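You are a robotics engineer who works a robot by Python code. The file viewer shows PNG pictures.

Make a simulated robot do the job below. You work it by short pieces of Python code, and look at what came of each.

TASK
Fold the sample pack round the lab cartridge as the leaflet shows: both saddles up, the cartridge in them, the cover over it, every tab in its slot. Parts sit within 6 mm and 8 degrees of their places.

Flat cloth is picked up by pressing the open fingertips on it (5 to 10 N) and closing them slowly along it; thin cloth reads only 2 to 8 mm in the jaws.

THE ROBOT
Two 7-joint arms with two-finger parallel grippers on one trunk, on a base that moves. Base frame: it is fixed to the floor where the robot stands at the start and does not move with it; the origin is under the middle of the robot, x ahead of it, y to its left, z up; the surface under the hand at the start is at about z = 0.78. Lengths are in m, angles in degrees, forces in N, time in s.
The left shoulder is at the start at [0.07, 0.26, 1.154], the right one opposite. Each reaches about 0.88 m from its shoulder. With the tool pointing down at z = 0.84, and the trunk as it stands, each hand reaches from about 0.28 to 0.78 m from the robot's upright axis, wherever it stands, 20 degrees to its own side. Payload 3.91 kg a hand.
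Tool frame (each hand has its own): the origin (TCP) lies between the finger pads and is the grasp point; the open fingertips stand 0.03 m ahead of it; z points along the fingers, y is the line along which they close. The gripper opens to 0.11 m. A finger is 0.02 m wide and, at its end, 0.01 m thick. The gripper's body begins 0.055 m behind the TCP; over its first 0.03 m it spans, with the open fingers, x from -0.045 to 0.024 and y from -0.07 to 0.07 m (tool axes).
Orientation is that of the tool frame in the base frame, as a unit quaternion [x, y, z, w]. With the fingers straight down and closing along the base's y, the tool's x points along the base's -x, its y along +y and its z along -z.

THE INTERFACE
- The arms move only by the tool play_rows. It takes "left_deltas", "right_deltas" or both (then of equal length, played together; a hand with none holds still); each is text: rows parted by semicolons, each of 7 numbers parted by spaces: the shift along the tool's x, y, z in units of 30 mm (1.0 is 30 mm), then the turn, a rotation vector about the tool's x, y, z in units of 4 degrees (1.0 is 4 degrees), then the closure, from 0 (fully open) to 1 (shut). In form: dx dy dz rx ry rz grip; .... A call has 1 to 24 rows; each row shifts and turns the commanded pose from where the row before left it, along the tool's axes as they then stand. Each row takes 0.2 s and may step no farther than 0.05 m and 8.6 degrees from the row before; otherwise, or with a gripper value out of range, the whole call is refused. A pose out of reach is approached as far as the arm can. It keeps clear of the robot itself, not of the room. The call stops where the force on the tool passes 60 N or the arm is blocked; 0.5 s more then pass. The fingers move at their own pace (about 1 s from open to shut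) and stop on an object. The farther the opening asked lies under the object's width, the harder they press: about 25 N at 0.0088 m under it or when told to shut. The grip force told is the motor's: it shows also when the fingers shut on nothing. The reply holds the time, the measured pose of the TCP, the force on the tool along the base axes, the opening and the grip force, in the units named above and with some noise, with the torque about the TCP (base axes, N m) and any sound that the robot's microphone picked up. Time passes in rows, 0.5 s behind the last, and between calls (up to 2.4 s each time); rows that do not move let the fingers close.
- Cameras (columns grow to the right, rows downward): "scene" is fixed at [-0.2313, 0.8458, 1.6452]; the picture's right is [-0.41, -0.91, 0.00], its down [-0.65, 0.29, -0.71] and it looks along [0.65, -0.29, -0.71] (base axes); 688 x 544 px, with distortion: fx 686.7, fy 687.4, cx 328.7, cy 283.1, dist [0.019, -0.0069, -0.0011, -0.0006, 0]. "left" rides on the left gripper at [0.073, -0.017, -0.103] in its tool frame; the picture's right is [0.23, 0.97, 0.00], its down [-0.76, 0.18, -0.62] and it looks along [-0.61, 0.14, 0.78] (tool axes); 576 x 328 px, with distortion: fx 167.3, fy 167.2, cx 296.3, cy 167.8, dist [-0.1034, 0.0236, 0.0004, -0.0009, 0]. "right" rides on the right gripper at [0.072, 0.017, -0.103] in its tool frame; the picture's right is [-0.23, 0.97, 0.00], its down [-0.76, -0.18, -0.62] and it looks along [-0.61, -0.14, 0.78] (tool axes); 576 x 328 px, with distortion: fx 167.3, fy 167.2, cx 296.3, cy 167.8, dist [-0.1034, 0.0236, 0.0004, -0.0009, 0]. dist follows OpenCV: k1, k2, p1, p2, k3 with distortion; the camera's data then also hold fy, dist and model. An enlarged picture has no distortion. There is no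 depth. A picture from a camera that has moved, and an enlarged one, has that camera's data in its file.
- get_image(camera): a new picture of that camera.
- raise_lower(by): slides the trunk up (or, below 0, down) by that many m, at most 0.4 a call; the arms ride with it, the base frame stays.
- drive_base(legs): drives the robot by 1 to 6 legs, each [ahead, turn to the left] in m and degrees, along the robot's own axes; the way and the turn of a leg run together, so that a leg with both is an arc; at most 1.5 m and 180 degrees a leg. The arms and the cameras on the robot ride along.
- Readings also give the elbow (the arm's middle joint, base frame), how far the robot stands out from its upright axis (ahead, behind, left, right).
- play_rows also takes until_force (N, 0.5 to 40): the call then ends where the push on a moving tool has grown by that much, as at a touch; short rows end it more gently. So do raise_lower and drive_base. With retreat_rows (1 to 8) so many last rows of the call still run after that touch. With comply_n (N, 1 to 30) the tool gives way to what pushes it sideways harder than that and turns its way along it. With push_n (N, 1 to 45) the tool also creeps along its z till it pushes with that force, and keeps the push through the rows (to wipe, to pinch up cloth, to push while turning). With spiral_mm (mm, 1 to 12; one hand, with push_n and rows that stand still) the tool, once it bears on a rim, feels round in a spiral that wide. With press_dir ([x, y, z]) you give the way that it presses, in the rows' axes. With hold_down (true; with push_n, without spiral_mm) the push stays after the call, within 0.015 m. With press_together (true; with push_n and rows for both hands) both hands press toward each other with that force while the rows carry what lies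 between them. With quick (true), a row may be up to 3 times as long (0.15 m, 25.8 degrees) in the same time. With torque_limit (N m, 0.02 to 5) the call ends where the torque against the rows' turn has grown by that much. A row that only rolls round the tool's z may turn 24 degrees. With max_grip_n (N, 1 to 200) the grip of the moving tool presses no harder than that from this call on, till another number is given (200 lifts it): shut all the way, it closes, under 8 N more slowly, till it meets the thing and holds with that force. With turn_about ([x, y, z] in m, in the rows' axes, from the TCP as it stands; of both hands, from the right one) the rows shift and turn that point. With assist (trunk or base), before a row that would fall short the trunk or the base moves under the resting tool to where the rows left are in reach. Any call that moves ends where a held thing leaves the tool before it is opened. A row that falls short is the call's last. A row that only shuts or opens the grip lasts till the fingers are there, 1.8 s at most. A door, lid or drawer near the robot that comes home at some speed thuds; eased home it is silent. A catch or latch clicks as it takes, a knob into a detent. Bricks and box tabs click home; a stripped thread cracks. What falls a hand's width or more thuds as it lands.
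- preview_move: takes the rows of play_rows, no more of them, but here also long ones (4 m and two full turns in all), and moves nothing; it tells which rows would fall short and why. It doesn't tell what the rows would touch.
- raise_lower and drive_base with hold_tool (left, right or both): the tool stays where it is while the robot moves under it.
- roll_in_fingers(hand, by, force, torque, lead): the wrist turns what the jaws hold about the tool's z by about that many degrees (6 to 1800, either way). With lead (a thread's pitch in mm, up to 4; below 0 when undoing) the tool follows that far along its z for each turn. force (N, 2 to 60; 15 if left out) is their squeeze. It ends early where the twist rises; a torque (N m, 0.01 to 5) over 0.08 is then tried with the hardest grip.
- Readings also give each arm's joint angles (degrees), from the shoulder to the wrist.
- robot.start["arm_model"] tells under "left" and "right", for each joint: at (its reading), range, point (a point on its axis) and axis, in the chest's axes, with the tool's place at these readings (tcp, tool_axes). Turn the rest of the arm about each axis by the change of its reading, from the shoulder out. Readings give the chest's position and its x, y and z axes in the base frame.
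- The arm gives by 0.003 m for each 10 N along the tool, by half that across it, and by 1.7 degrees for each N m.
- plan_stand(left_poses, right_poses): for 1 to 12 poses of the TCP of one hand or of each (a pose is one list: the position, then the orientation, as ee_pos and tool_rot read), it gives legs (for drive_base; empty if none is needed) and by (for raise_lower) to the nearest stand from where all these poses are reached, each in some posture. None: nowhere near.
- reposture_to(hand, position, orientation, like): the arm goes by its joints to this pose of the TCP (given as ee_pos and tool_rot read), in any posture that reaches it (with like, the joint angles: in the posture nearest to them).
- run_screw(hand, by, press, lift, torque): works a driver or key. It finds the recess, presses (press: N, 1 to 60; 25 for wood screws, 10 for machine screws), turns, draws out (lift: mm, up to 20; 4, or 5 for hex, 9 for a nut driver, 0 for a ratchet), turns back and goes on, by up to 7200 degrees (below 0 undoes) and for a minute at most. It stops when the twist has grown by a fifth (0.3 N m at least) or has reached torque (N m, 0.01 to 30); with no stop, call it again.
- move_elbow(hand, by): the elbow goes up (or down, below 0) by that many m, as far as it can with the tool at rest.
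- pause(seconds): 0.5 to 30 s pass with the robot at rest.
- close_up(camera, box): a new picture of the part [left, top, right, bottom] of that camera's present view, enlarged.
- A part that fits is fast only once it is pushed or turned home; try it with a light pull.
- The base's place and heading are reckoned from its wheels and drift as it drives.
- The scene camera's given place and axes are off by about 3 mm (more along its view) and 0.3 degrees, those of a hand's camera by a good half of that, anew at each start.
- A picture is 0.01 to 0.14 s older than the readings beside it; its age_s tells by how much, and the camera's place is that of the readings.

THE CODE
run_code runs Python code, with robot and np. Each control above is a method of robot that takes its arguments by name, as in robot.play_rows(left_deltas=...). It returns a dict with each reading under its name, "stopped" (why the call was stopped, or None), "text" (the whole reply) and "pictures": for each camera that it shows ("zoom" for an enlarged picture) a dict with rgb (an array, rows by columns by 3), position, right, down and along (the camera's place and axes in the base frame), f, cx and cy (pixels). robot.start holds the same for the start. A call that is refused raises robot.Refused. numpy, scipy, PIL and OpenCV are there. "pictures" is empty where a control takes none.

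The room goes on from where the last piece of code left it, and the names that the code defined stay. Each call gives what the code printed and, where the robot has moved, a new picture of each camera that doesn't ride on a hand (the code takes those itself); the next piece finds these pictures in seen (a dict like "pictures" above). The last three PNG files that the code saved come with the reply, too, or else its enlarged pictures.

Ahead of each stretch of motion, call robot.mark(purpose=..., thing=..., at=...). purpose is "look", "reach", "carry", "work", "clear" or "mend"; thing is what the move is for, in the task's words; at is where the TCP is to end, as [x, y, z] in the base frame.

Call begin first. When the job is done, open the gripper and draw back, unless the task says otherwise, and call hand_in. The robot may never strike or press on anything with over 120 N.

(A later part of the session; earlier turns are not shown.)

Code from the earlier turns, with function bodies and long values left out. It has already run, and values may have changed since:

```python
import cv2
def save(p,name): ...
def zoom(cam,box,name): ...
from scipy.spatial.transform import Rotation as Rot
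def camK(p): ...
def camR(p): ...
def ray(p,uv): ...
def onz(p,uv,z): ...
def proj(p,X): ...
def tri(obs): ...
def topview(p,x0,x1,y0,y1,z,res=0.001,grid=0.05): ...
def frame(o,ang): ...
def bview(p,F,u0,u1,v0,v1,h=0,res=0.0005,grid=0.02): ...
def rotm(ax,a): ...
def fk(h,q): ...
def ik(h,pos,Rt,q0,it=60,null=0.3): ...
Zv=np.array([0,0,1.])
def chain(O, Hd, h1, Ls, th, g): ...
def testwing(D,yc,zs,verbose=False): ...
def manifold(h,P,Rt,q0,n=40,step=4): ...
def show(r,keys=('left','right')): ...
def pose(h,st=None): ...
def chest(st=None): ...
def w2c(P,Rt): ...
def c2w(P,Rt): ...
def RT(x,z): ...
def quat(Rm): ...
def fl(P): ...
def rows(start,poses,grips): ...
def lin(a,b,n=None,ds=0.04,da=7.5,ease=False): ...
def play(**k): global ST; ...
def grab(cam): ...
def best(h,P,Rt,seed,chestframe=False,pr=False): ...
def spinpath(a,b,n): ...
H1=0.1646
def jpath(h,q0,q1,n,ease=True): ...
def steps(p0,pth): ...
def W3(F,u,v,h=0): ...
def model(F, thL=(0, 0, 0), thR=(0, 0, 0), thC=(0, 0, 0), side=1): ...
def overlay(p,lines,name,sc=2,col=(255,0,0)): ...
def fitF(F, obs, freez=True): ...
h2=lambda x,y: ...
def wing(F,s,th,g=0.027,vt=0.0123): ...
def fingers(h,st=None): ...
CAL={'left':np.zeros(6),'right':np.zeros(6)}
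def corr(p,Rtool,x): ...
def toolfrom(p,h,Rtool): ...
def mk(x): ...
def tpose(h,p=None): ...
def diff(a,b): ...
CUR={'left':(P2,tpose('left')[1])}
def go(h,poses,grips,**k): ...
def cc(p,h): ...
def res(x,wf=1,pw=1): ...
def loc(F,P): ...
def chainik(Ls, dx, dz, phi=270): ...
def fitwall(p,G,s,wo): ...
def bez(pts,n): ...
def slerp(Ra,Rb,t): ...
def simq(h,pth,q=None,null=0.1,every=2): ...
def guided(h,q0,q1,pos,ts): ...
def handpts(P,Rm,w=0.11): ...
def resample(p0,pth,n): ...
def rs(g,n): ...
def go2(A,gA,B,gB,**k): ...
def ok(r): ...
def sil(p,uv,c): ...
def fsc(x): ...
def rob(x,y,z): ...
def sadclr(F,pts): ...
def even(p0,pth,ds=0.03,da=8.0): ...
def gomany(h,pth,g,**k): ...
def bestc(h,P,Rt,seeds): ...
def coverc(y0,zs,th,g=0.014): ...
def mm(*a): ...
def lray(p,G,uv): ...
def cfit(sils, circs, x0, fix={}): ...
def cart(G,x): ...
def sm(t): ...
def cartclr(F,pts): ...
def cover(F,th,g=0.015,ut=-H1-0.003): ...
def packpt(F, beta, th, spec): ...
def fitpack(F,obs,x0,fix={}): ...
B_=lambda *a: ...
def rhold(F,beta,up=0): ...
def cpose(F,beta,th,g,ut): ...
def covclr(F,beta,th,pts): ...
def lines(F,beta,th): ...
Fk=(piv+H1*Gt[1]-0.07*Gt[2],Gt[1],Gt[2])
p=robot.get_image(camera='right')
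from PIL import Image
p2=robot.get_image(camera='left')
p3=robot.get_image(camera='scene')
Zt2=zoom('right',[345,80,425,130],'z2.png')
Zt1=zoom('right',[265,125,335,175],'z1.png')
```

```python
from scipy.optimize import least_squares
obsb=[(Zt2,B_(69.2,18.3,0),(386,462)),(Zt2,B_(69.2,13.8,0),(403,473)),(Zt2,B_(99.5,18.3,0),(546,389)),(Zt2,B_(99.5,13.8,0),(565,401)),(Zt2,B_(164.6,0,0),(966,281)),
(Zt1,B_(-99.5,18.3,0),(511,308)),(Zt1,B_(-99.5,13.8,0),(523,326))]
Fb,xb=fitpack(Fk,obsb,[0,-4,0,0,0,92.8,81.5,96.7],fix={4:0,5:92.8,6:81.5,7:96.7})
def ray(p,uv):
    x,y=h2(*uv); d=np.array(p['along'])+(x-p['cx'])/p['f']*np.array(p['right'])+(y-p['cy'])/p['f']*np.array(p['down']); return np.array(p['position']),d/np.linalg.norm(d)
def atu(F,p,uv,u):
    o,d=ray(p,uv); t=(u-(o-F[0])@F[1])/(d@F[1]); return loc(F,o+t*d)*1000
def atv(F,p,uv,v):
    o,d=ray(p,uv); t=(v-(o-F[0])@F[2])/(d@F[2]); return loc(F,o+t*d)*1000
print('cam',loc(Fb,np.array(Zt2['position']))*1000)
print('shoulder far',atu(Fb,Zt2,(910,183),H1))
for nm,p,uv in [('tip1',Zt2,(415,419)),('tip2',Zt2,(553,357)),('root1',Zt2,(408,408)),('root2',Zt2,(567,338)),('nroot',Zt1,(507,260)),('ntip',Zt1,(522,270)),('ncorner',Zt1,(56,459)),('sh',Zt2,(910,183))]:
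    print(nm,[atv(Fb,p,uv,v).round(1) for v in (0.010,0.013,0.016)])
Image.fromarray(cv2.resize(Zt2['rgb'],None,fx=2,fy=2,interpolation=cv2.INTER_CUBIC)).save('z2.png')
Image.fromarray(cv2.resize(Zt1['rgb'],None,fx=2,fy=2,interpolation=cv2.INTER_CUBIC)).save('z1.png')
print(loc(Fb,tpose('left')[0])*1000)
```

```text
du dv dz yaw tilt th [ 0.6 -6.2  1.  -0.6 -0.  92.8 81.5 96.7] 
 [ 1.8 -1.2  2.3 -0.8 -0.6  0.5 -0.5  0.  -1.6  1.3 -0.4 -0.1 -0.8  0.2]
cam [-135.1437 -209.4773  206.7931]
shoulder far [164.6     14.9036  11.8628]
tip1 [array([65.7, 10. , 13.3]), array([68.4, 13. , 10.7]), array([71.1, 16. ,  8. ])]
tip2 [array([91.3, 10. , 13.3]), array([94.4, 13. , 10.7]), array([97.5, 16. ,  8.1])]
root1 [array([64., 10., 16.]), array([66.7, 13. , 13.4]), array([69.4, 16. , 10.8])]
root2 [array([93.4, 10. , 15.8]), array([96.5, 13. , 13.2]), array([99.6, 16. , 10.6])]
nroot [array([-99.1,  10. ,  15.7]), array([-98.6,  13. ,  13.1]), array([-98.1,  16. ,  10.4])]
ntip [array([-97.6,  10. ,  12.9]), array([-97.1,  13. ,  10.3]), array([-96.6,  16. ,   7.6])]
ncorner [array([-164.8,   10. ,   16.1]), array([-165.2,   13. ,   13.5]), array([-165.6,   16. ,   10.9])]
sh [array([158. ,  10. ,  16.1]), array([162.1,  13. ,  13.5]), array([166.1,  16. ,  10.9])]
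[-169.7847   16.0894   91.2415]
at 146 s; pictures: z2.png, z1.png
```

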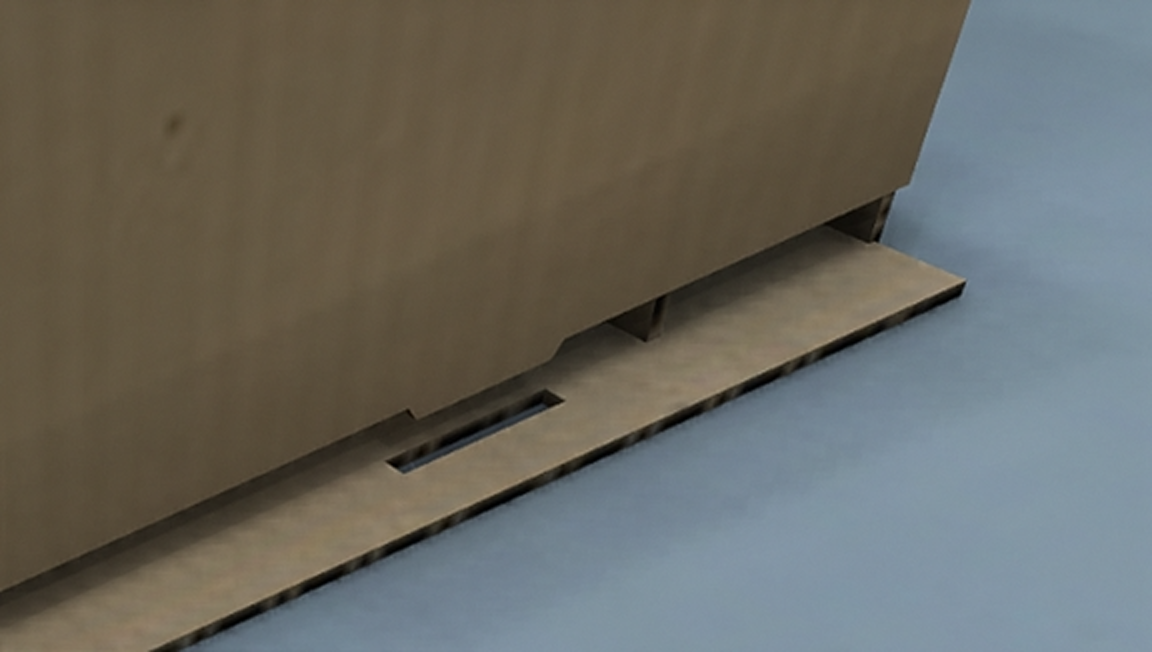

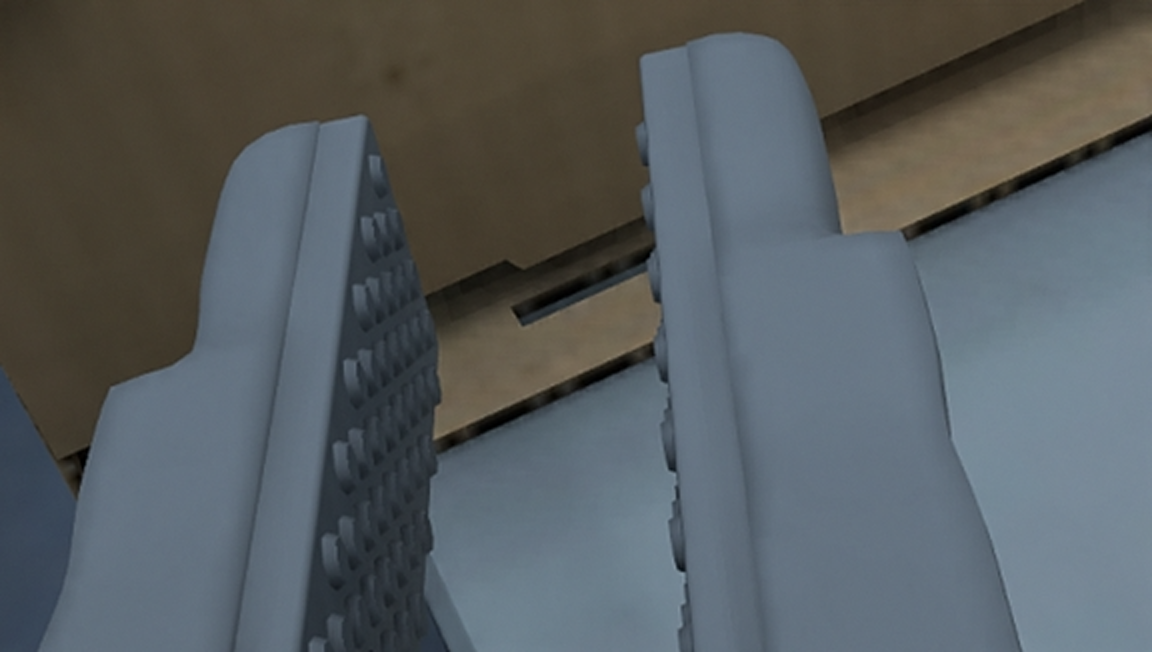

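```python
P0,R0=CUR['left']
Rn=Rot.from_rotvec(np.radians(0.8)*Fk[2]).as_matrix()@R0
ps=[]
for k in range(1,15):
    t=min(1,k/4)
    Rk=Rot.from_rotvec(np.radians(0.8*t)*Fk[2]).as_matrix()@R0
    ps.append((P0-Zv*0.001*k-Fk[2]*0.0003*k/14,Rk))
robot.mark(purpose='work',thing='cover tabs into their slots',at=[float(x) for x in ps[-1][0]])
Pbefore=tpose('left')
r=go('left',ps,[1.0]*len(ps),until_force=8)
print(r['text'])
print('moved',loc(Fk,tpose('left')[0])*1000-loc(Fk,Pbefore[0])*1000)
Zt2=zoom('right',[345,80,425,130],'z2.png')
Zt1=zoom('right',[265,125,335,175],'z1.png')
Image.fromarray(cv2.resize(Zt2['rgb'],None,fx=2,fy=2,interpolation=cv2.INTER_CUBIC)).save('z2.png')
Image.fromarray(cv2.resize(Zt1['rgb'],None,fx=2,fy=2,interpolation=cv2.INTER_CUBIC)).save('z1.png')
```

```text
t 149.5 stopped stopped in row 13 (left hand): the force on the tool changed by as much as was asked; the commanded pose now lies on the row's line, as far along as the tool got base [-0.174, -0.0762, 24.1] chest [-0.1731, -0.0787, 1.3524]
left pos [0.206, 0.2044, 0.8701] rot [0.69, 0.151, 0.689, -0.162] F [0.4, -0.9, -0.8] T [-0.06, -0.18, -0.05] w 0.002 gf 25.2 q [5.4, 8.9, -71.5, 76.6, 71.2, -1.1, -159.3]
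left joints allow a turn about the tool's z of [10.0, -240.0]
stopped in row 13 (left hand) the force on the tool changed by as much as was asked; the commanded pose now lies on the row's line, as far along as the tool got
reading-cmd (array([-0.0018,  0.0005,  0.0061]), array([ 0.3 , -0.88, -0.29])) cam-cmd (array([-0.0006,  0.0007,  0.0044]), array([ 0.23, -0.8 , -0.42]))
t: 149.5
left_ee_pos: [0.206, 0.2044, 0.8701]
left_tool_rot: [0.69, 0.151, 0.689, -0.162]
left_ft_force: [0.4, -0.9, -0.8]
left_ft_torque: [-0.06, -0.18, -0.05]
left_width: 0.002
left_gripper_force: 25.2
left_joint angles: [5.4, 8.9, -71.5, 76.6, 71.2, -1.1, -159.3]
left_elbow: [-0.1858, 0.2322, 0.975]
right_ee_pos: [0.3072, 0.0984, 0.9004]
right_tool_rot: [0.515, 0.576, 0.421, -0.474]
right_ft_force: [-0.1, 0.2, 0.4]
right_ft_torque: [-0.02, 0.0, -0.03]
right_width: 0.0175
right_gripper_force: 0.0
right_joint angles: [38.0, 30.6, -81.2, 80.3, -2.2, 20.4, -138.0]
right_elbow: [0.2592, -0.3506, 1.0851]
left joints allow a turn about the tool's z of: [10.0, -240.0]
trunk travel left (down, up): [-0.861, 0.079]
robot x, y, heading: [-0.174, -0.0762, 24.1]
stands out: [0.55, 0.284, 0.366, 0.502]
chest position: [-0.1731, -0.0787, 1.3524]
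chest axes: [[0.912, 0.4102, 0.0001], [-0.4102, 0.912, 0.0001], [0.0, -0.0002, 1.0]]
stopped in row 13 (left hand): the force on the tool changed by as much as was asked; the commanded pose now lies on the row's line, as far along as the tool got
moved [ 0.1923  1.3382 -7.3548]
at 149 s; pictures: scene, z2.png, z1.png
```

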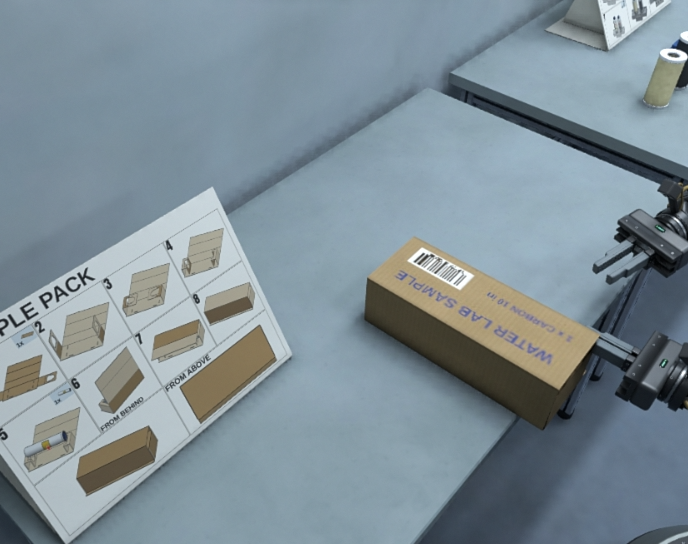

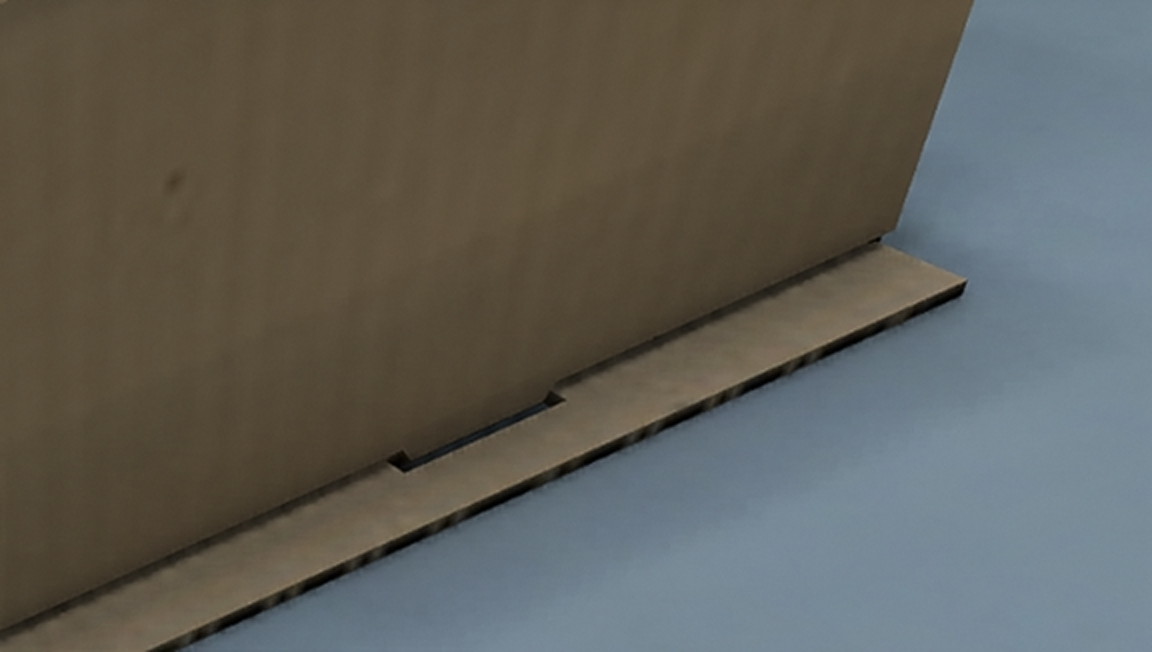

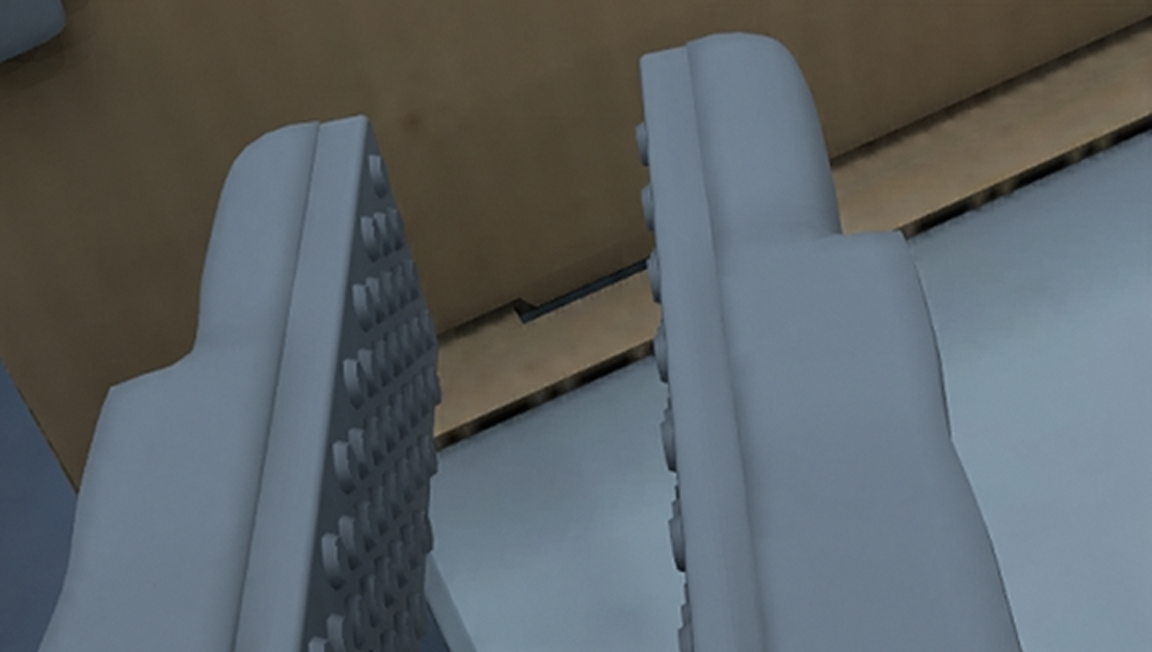

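```python
print('shoulder far',atu(Fb,Zt2,(896,231),H1))
for nm,p,uv in [('tip1',Zt2,(411,460)),('root1',Zt2,(403,450)),('root2',Zt2,(556,384)),('tip2',Zt2,(545,399)),('nroot',Zt1,(519,297)),('ntip',Zt1,(540,305))]:
    print(nm,[atv(Fb,p,uv,v).round(1) for v in (0.0135,0.015,0.0165)])
Za=zoom('right',[365,105,395,125],'za.png')
Zb=zoom('right',[288,142,312,157],'zb.png')
Zc=zoom('left',[255,125,335,195],'zc.png')
for Z,n in [(Za,'za.png'),(Zb,'zb.png'),(Zc,'zc.png')]:
    im=cv2.resize(Z['rgb'],None,fx=2,fy=2,interpolation=cv2.INTER_CUBIC).astype(float)
    im=(255*(im/255)**0.6).clip(0,255).astype(np.uint8)
    Image.fromarray(im).save(n)
```

```text
shoulder far [164.6     14.7825   3.7012]
tip1 [array([69. , 13.5,  2.6]), array([70.4, 15. ,  1.2]), array([71.8, 16.5, -0.2])]
root1 [array([67.1, 13.5,  5.3]), array([68.4, 15. ,  4. ]), array([69.8, 16.5,  2.6])]
root2 [array([96.4, 13.5,  4.8]), array([98. , 15. ,  3.4]), array([99.5, 16.5,  2.1])]
tip2 [array([94.7, 13.5,  2.7]), array([96.3, 15. ,  1.3]), array([97.8, 16.5, -0. ])]
nroot [array([-98.8,  13.5,   5.7]), array([-98.5,  15. ,   4.3]), array([-98.3,  16.5,   3. ])]
ntip [array([-96.3,  13.5,   2.7]), array([-96. ,  15. ,   1.3]), array([-95.8,  16.5,  -0. ])]
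at 149 s; pictures: za.png, zb.png, zc.png
```

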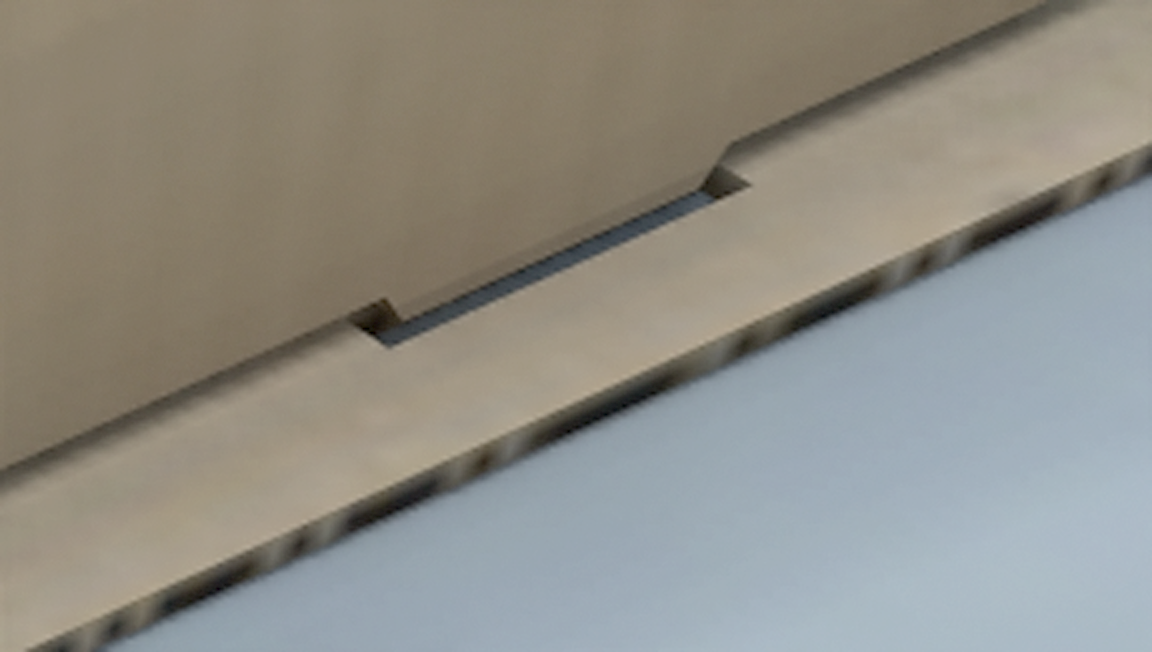

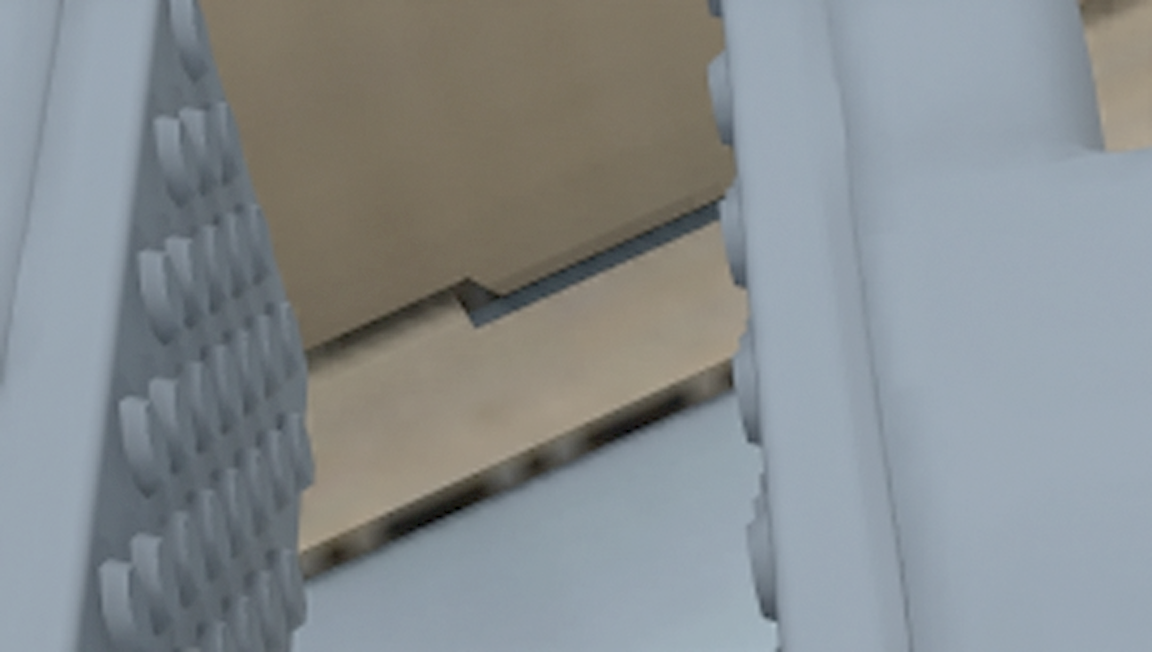

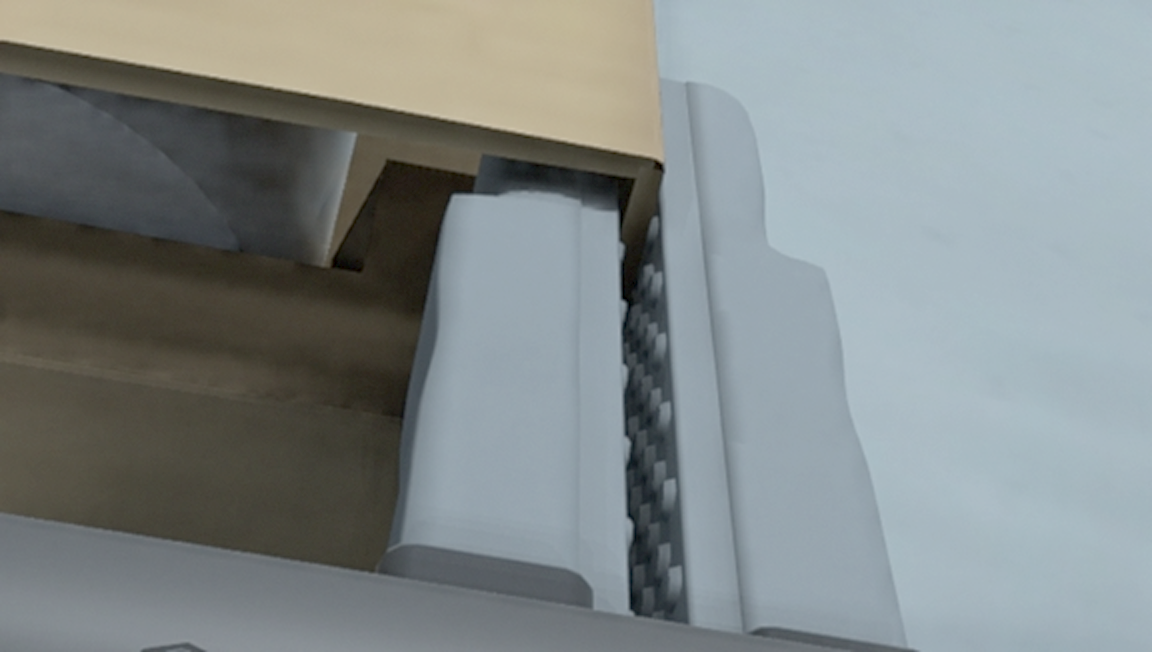

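```python
CUR['left']=(pose('left')[0]+np.array([0.0017,-0.0005,0]),CUR['left'][1])
P0,R0=CUR['left']
ps=[(P0-Zv*0.001*k-Fk[2]*0.0005*min(1,k/2),R0) for k in range(1,8)]
robot.mark(purpose='work',thing='cover tabs into their slots',at=[float(x) for x in ps[-1][0]])
Pbefore=tpose('left')
r=go('left',ps,[1.0]*len(ps),until_force=18)
print([ (k,r[k]) for k in r if 'sound' in k or 'heard' in k])
print('moved',loc(Fk,tpose('left')[0])*1000-loc(Fk,Pbefore[0])*1000)
Za=zoom('right',[345,80,425,130],'za.png')
Zb=zoom('right',[288,142,312,157],'zb.png')
for Z,n in [(Za,'za.png'),(Zb,'zb.png')]:
    im=cv2.resize(Z['rgb'],None,fx=2,fy=2,interpolation=cv2.INTER_CUBIC).astype(float)
    im=(255*(im/255)**0.6).clip(0,255).astype(np.uint8)
    Image.fromarray(im).save(n)
```

```text
t 151.4 stopped stopped in row 7 (left hand): the force on the tool changed by as much as was asked; the commanded pose now lies on the row's line, as far along as the tool got base [-0.174, -0.0762, 24.1] chest [-0.1726, -0.0784, 1.3522]
left pos [0.2078, 0.2041, 0.8674] rot [0.69, 0.152, 0.688, -0.163] F [0.1, -0.1, -1.6] T [-0.09, 0.05, 0.03] w 0.002 gf 25.1 q [5.4, 8.5, -71.3, 76.1, 71.2, -1.0, -159.4]
left joints allow a turn about the tool's z of [10.0, -240.0]
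heard click, click
stopped in row 7 (left hand) the force on the tool changed by as much as was asked; the commanded pose now lies on the row's line, as far along as the tool got
reading-cmd (array([-0.0001,  0.0006,  0.0043]), array([ 0.28, -0.8 , -0.11])) cam-cmd (array([0.0004, 0.0008, 0.0029]), array([ 0.37, -0.7 , -0.15]))
[('heard', 'click, click')]
moved [ 0.8579 -0.8084 -2.408 ]
at 151 s; pictures: scene, za.png, zb.png
```

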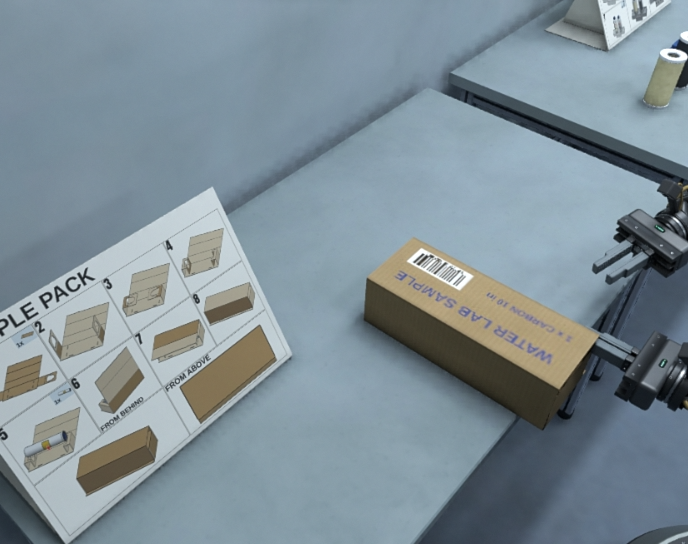

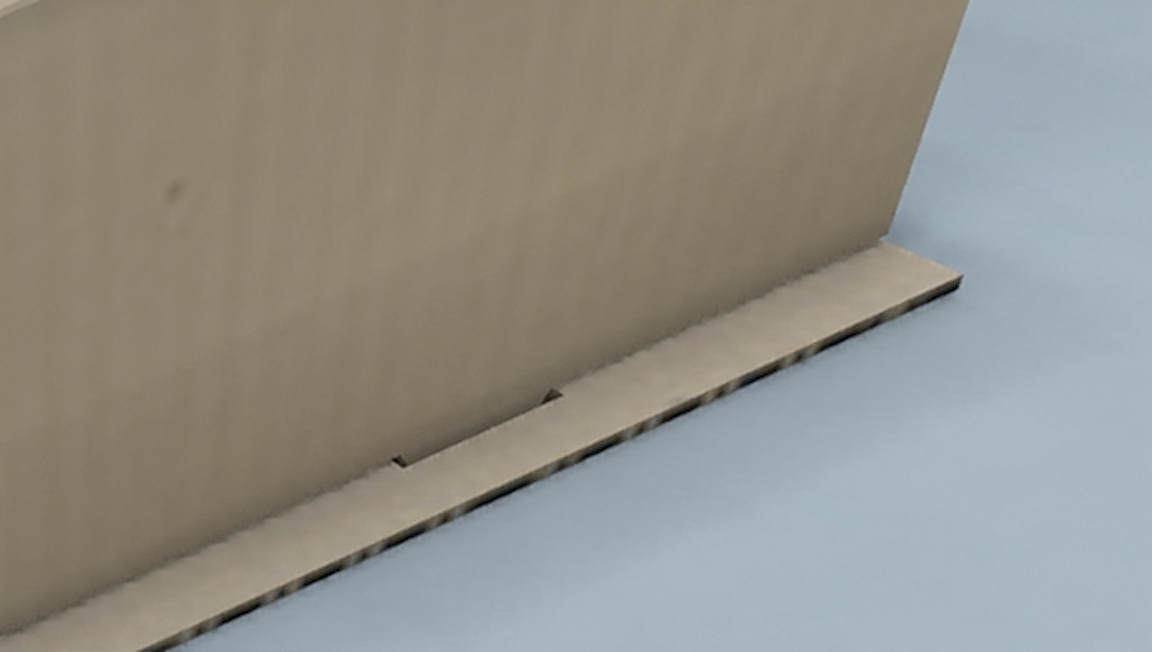

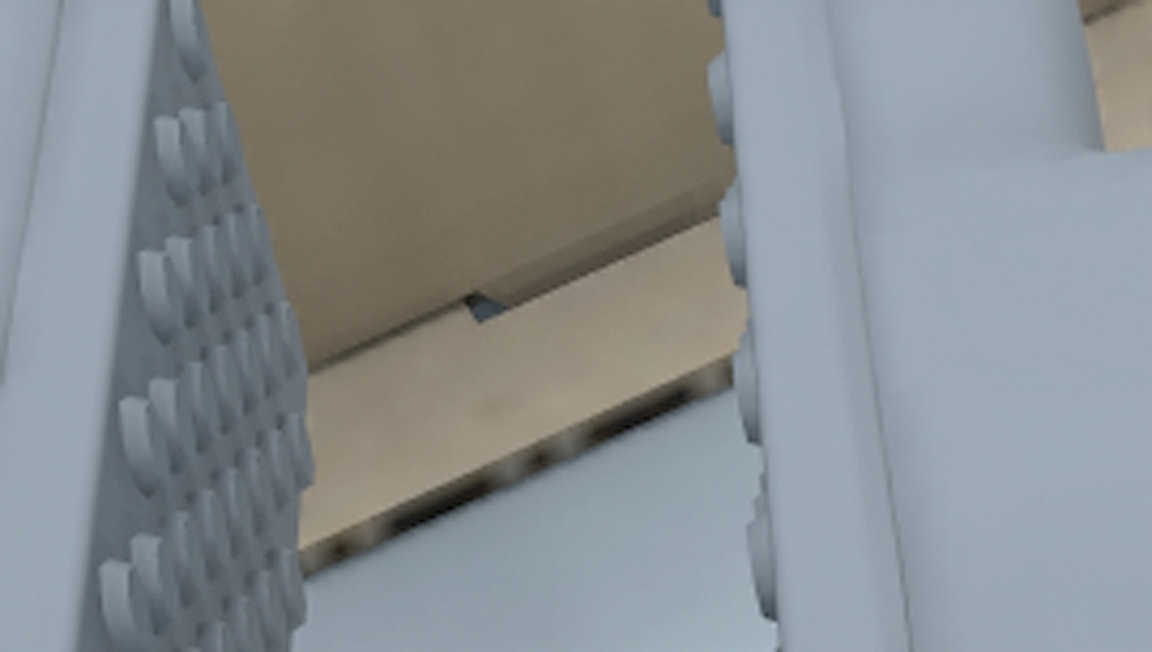

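```python
CUR['left']=(CUR['left'][0]+Zv*0.0040,CUR['left'][1])
P0,R0=CUR['left']
ss=[0.006,0.018,0.035,0.052,0.064,0.070]
ps=[(P0+Fk[1]*s-Zv*0.0006*min(1,s/0.018),R0) for s in ss]
print(robot.preview_move(left_deltas=rows(CUR['left'],ps,[1.0]*len(ps)))['text'])
robot.mark(purpose='carry',thing='closed sample pack',at=[float(x) for x in ps[-1][0]])
r=go('left',ps,[1.0]*len(ps))
p=grab('right'); Image.fromarray(p['rgb']).resize((1152,656),Image.LANCZOS).save('r.png')
p=grab('left'); Image.fromarray(p['rgb']).resize((1152,656),Image.LANCZOS).save('l.png')
```

```text
every row is in reach
t 153.1 stopped None base [-0.174, -0.0762, 24.1] chest [-0.173, -0.0785, 1.3525]
left pos [0.2691, 0.2341, 0.8685] rot [0.693, 0.155, 0.685, -0.162] F [-1.0, -0.9, -1.6] T [0.18, -0.33, 0.12] w 0.002 gf 24.2 q [11.8, 6.2, -67.0, 68.2, 64.5, -3.5, -154.6]
left joints allow a turn about the tool's z of [30.0, -190.0]
reading-cmd (array([-0.0018,  0.0001,  0.002 ]), array([-0.14, -0.4 ,  0.05])) cam-cmd (array([0.    , 0.0009, 0.0014]), array([-0.13, -0.32, -0.03]))
at 153 s; pictures: scene, r.png, l.png
```

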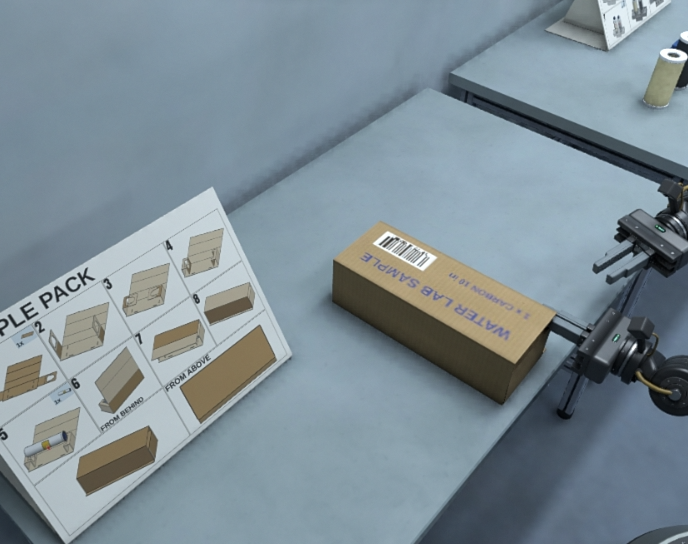

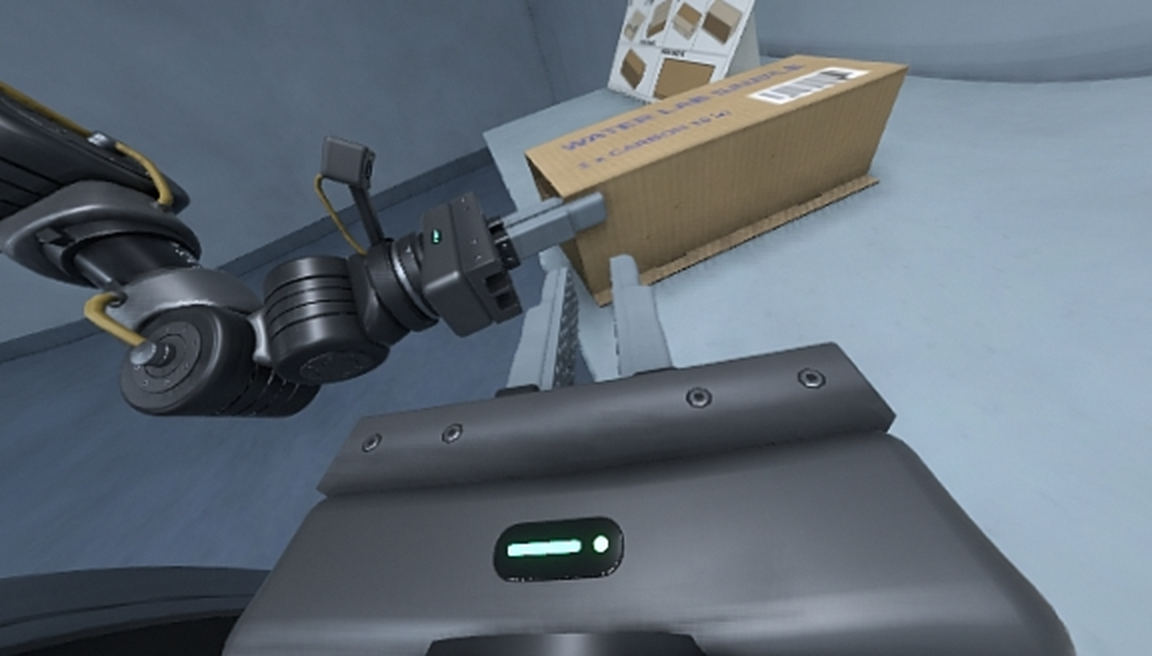

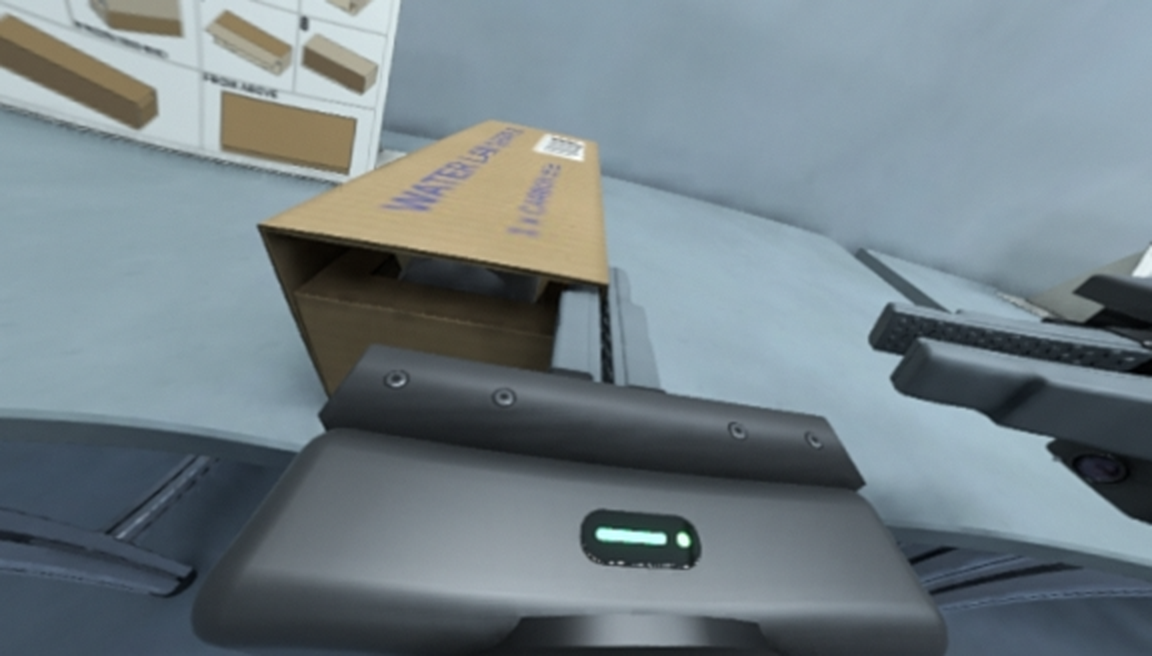

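```python
P0,R0=CUR['left']
sl=[0,0,0.008,0.025,0.05,0.08,0.105,0.12,0.125]
gl=[0.88,0.88,0.88,0.88,0.88,0.6,0.3,0.0,0.0]
A=[(P0-Fk[1]*s+Zv*max(0,s-0.05)*0.3,R0) for s in sl]
Q0,S0=CUR['right']
sr=[0,0,0.003,0.009,0.017,0.026,0.034,0.039,0.04]
gr=[0.84,0.84,0.7,0.55,0.4,0.25,0.1,0.0,0.0]
B=[(Q0-Fk[2]*s+Zv*s*0.4,S0) for s in sr]
print(robot.preview_move(left_deltas=rows(CUR['left'],A,gl),right_deltas=rows(CUR['right'],B,gr))['text'])
```

```text
every row is in reach
at 153 s; pictures: scene
```

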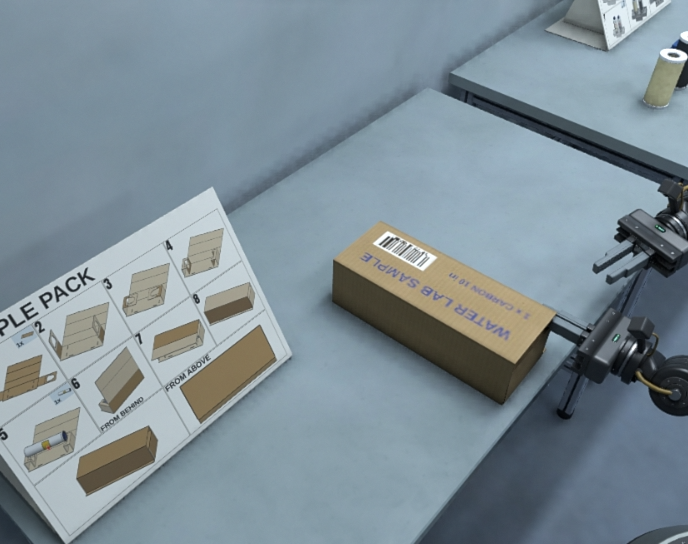

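```python
sl=[0,0,0.008,0.025,0.05,0.078,0.10,0.115,0.123,0.125]
gl=[0.88,0.88,0.88,0.88,0.88,0.88,0.5,0.2,0.0,0.0]
A=[(P0-Fk[1]*s+Zv*max(0,s-0.05)*0.2,R0) for s in sl]
sr=[0,0,0.003,0.008,0.015,0.023,0.03,0.036,0.039,0.04]
gr=[0.84,0.84,0.7,0.55,0.4,0.25,0.1,0.0,0.0,0.0]
B=[(Q0-Fk[2]*s+Zv*s*0.4,S0) for s in sr]
robot.mark(purpose='clear',thing='closed sample pack',at=[float(x) for x in A[-1][0]])
r=go2(A,gl,B,gr)
p=grab('right'); Image.fromarray(p['rgb']).resize((1152,656),Image.LANCZOS).save('r.png')
p=grab('left'); Image.fromarray(p['rgb']).resize((1152,656),Image.LANCZOS).save('l.png')
```

```text
t 155.8 stopped None base [-0.174, -0.0762, 24.1] chest [-0.1729, -0.0788, 1.3527]
left pos [0.1572, 0.1804, 0.8832] rot [0.695, 0.153, 0.684, -0.163] F [0.1, -0.4, -0.1] T [0.01, 0.0, -0.03] w 0.1101 gf 0.1 q [-1.3, 10.5, -71.9, 86.6, 73.5, 1.2, -167.2]
right pos [0.3237, 0.0611, 0.9148] rot [0.517, 0.575, 0.422, -0.473] F [0.6, 0.0, -0.3] T [-0.02, 0.01, 0.05] w 0.1096 gf 0.1 q [38.6, 36.2, -80.4, 84.0, -3.0, 22.1, -136.8]
left joints allow a turn about the tool's z of [0.0, -280.0]
right joints allow a turn about the tool's z of [350.0, -70.0]
left cam-cmd (array([0.0001, 0.0016, 0.0006]), array([ 0.1 ,  0.14, -0.1 ]))
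right cam-cmd (array([-0.0004, -0.0042,  0.0004]), array([-0.12,  0.12, -0.25]))
at 156 s; pictures: scene, r.png, l.png
```

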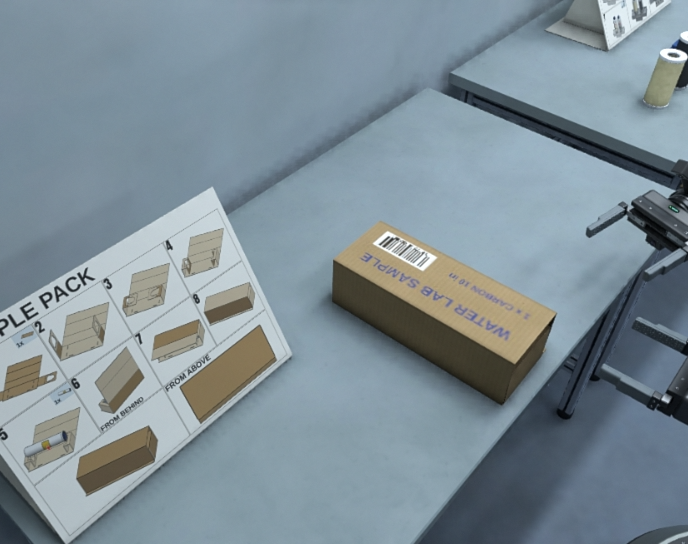

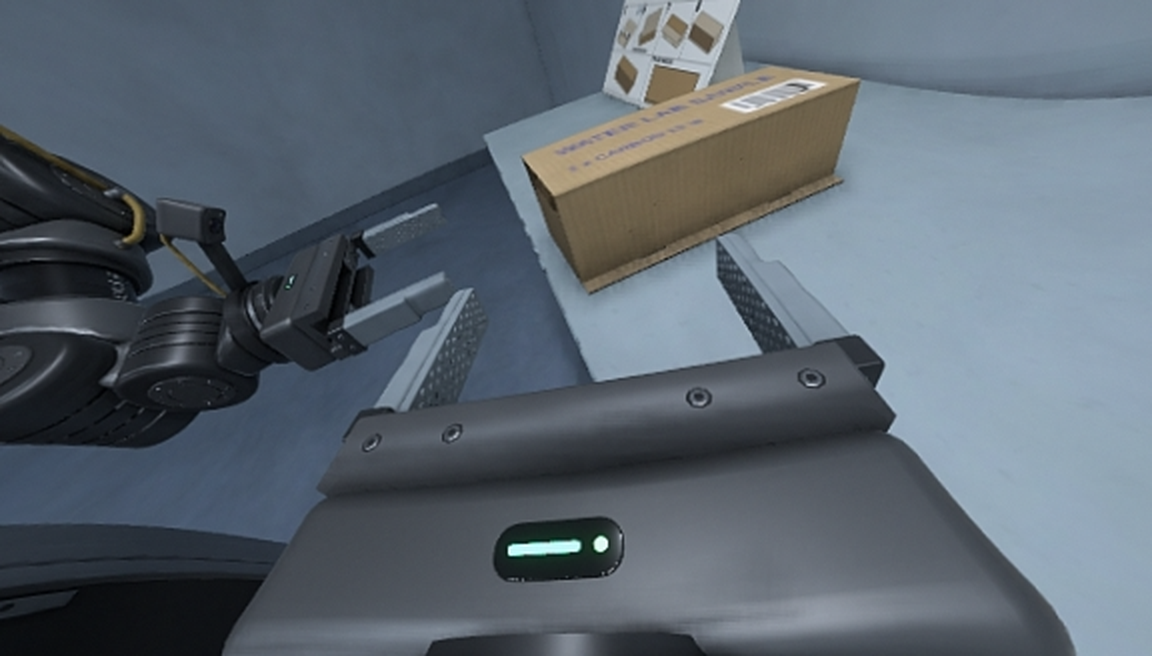

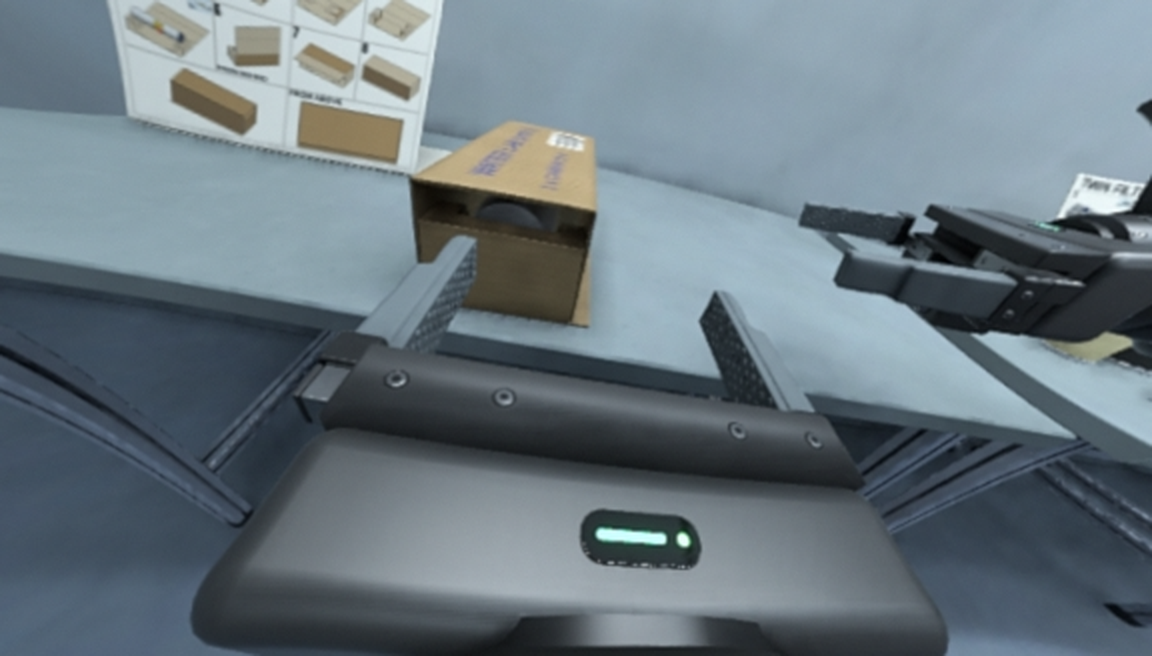

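```python
Za=zoom('right',[360,80,430,120],'za.png')
Zb=zoom('right',[285,110,355,150],'zb.png')
Zc=zoom('left',[195,80,315,170],'zc.png')
for Z,n in [(Za,'za.png'),(Zb,'zb.png'),(Zc,'zc.png')]:
    im=cv2.resize(Z['rgb'],None,fx=2,fy=2,interpolation=cv2.INTER_CUBIC).astype(float)
    im=(255*(im/255)**0.6).clip(0,255).astype(np.uint8)
    Image.fromarray(im).save(n)
```

```text
at 156 s; pictures: za.png, zb.png, zc.png
```

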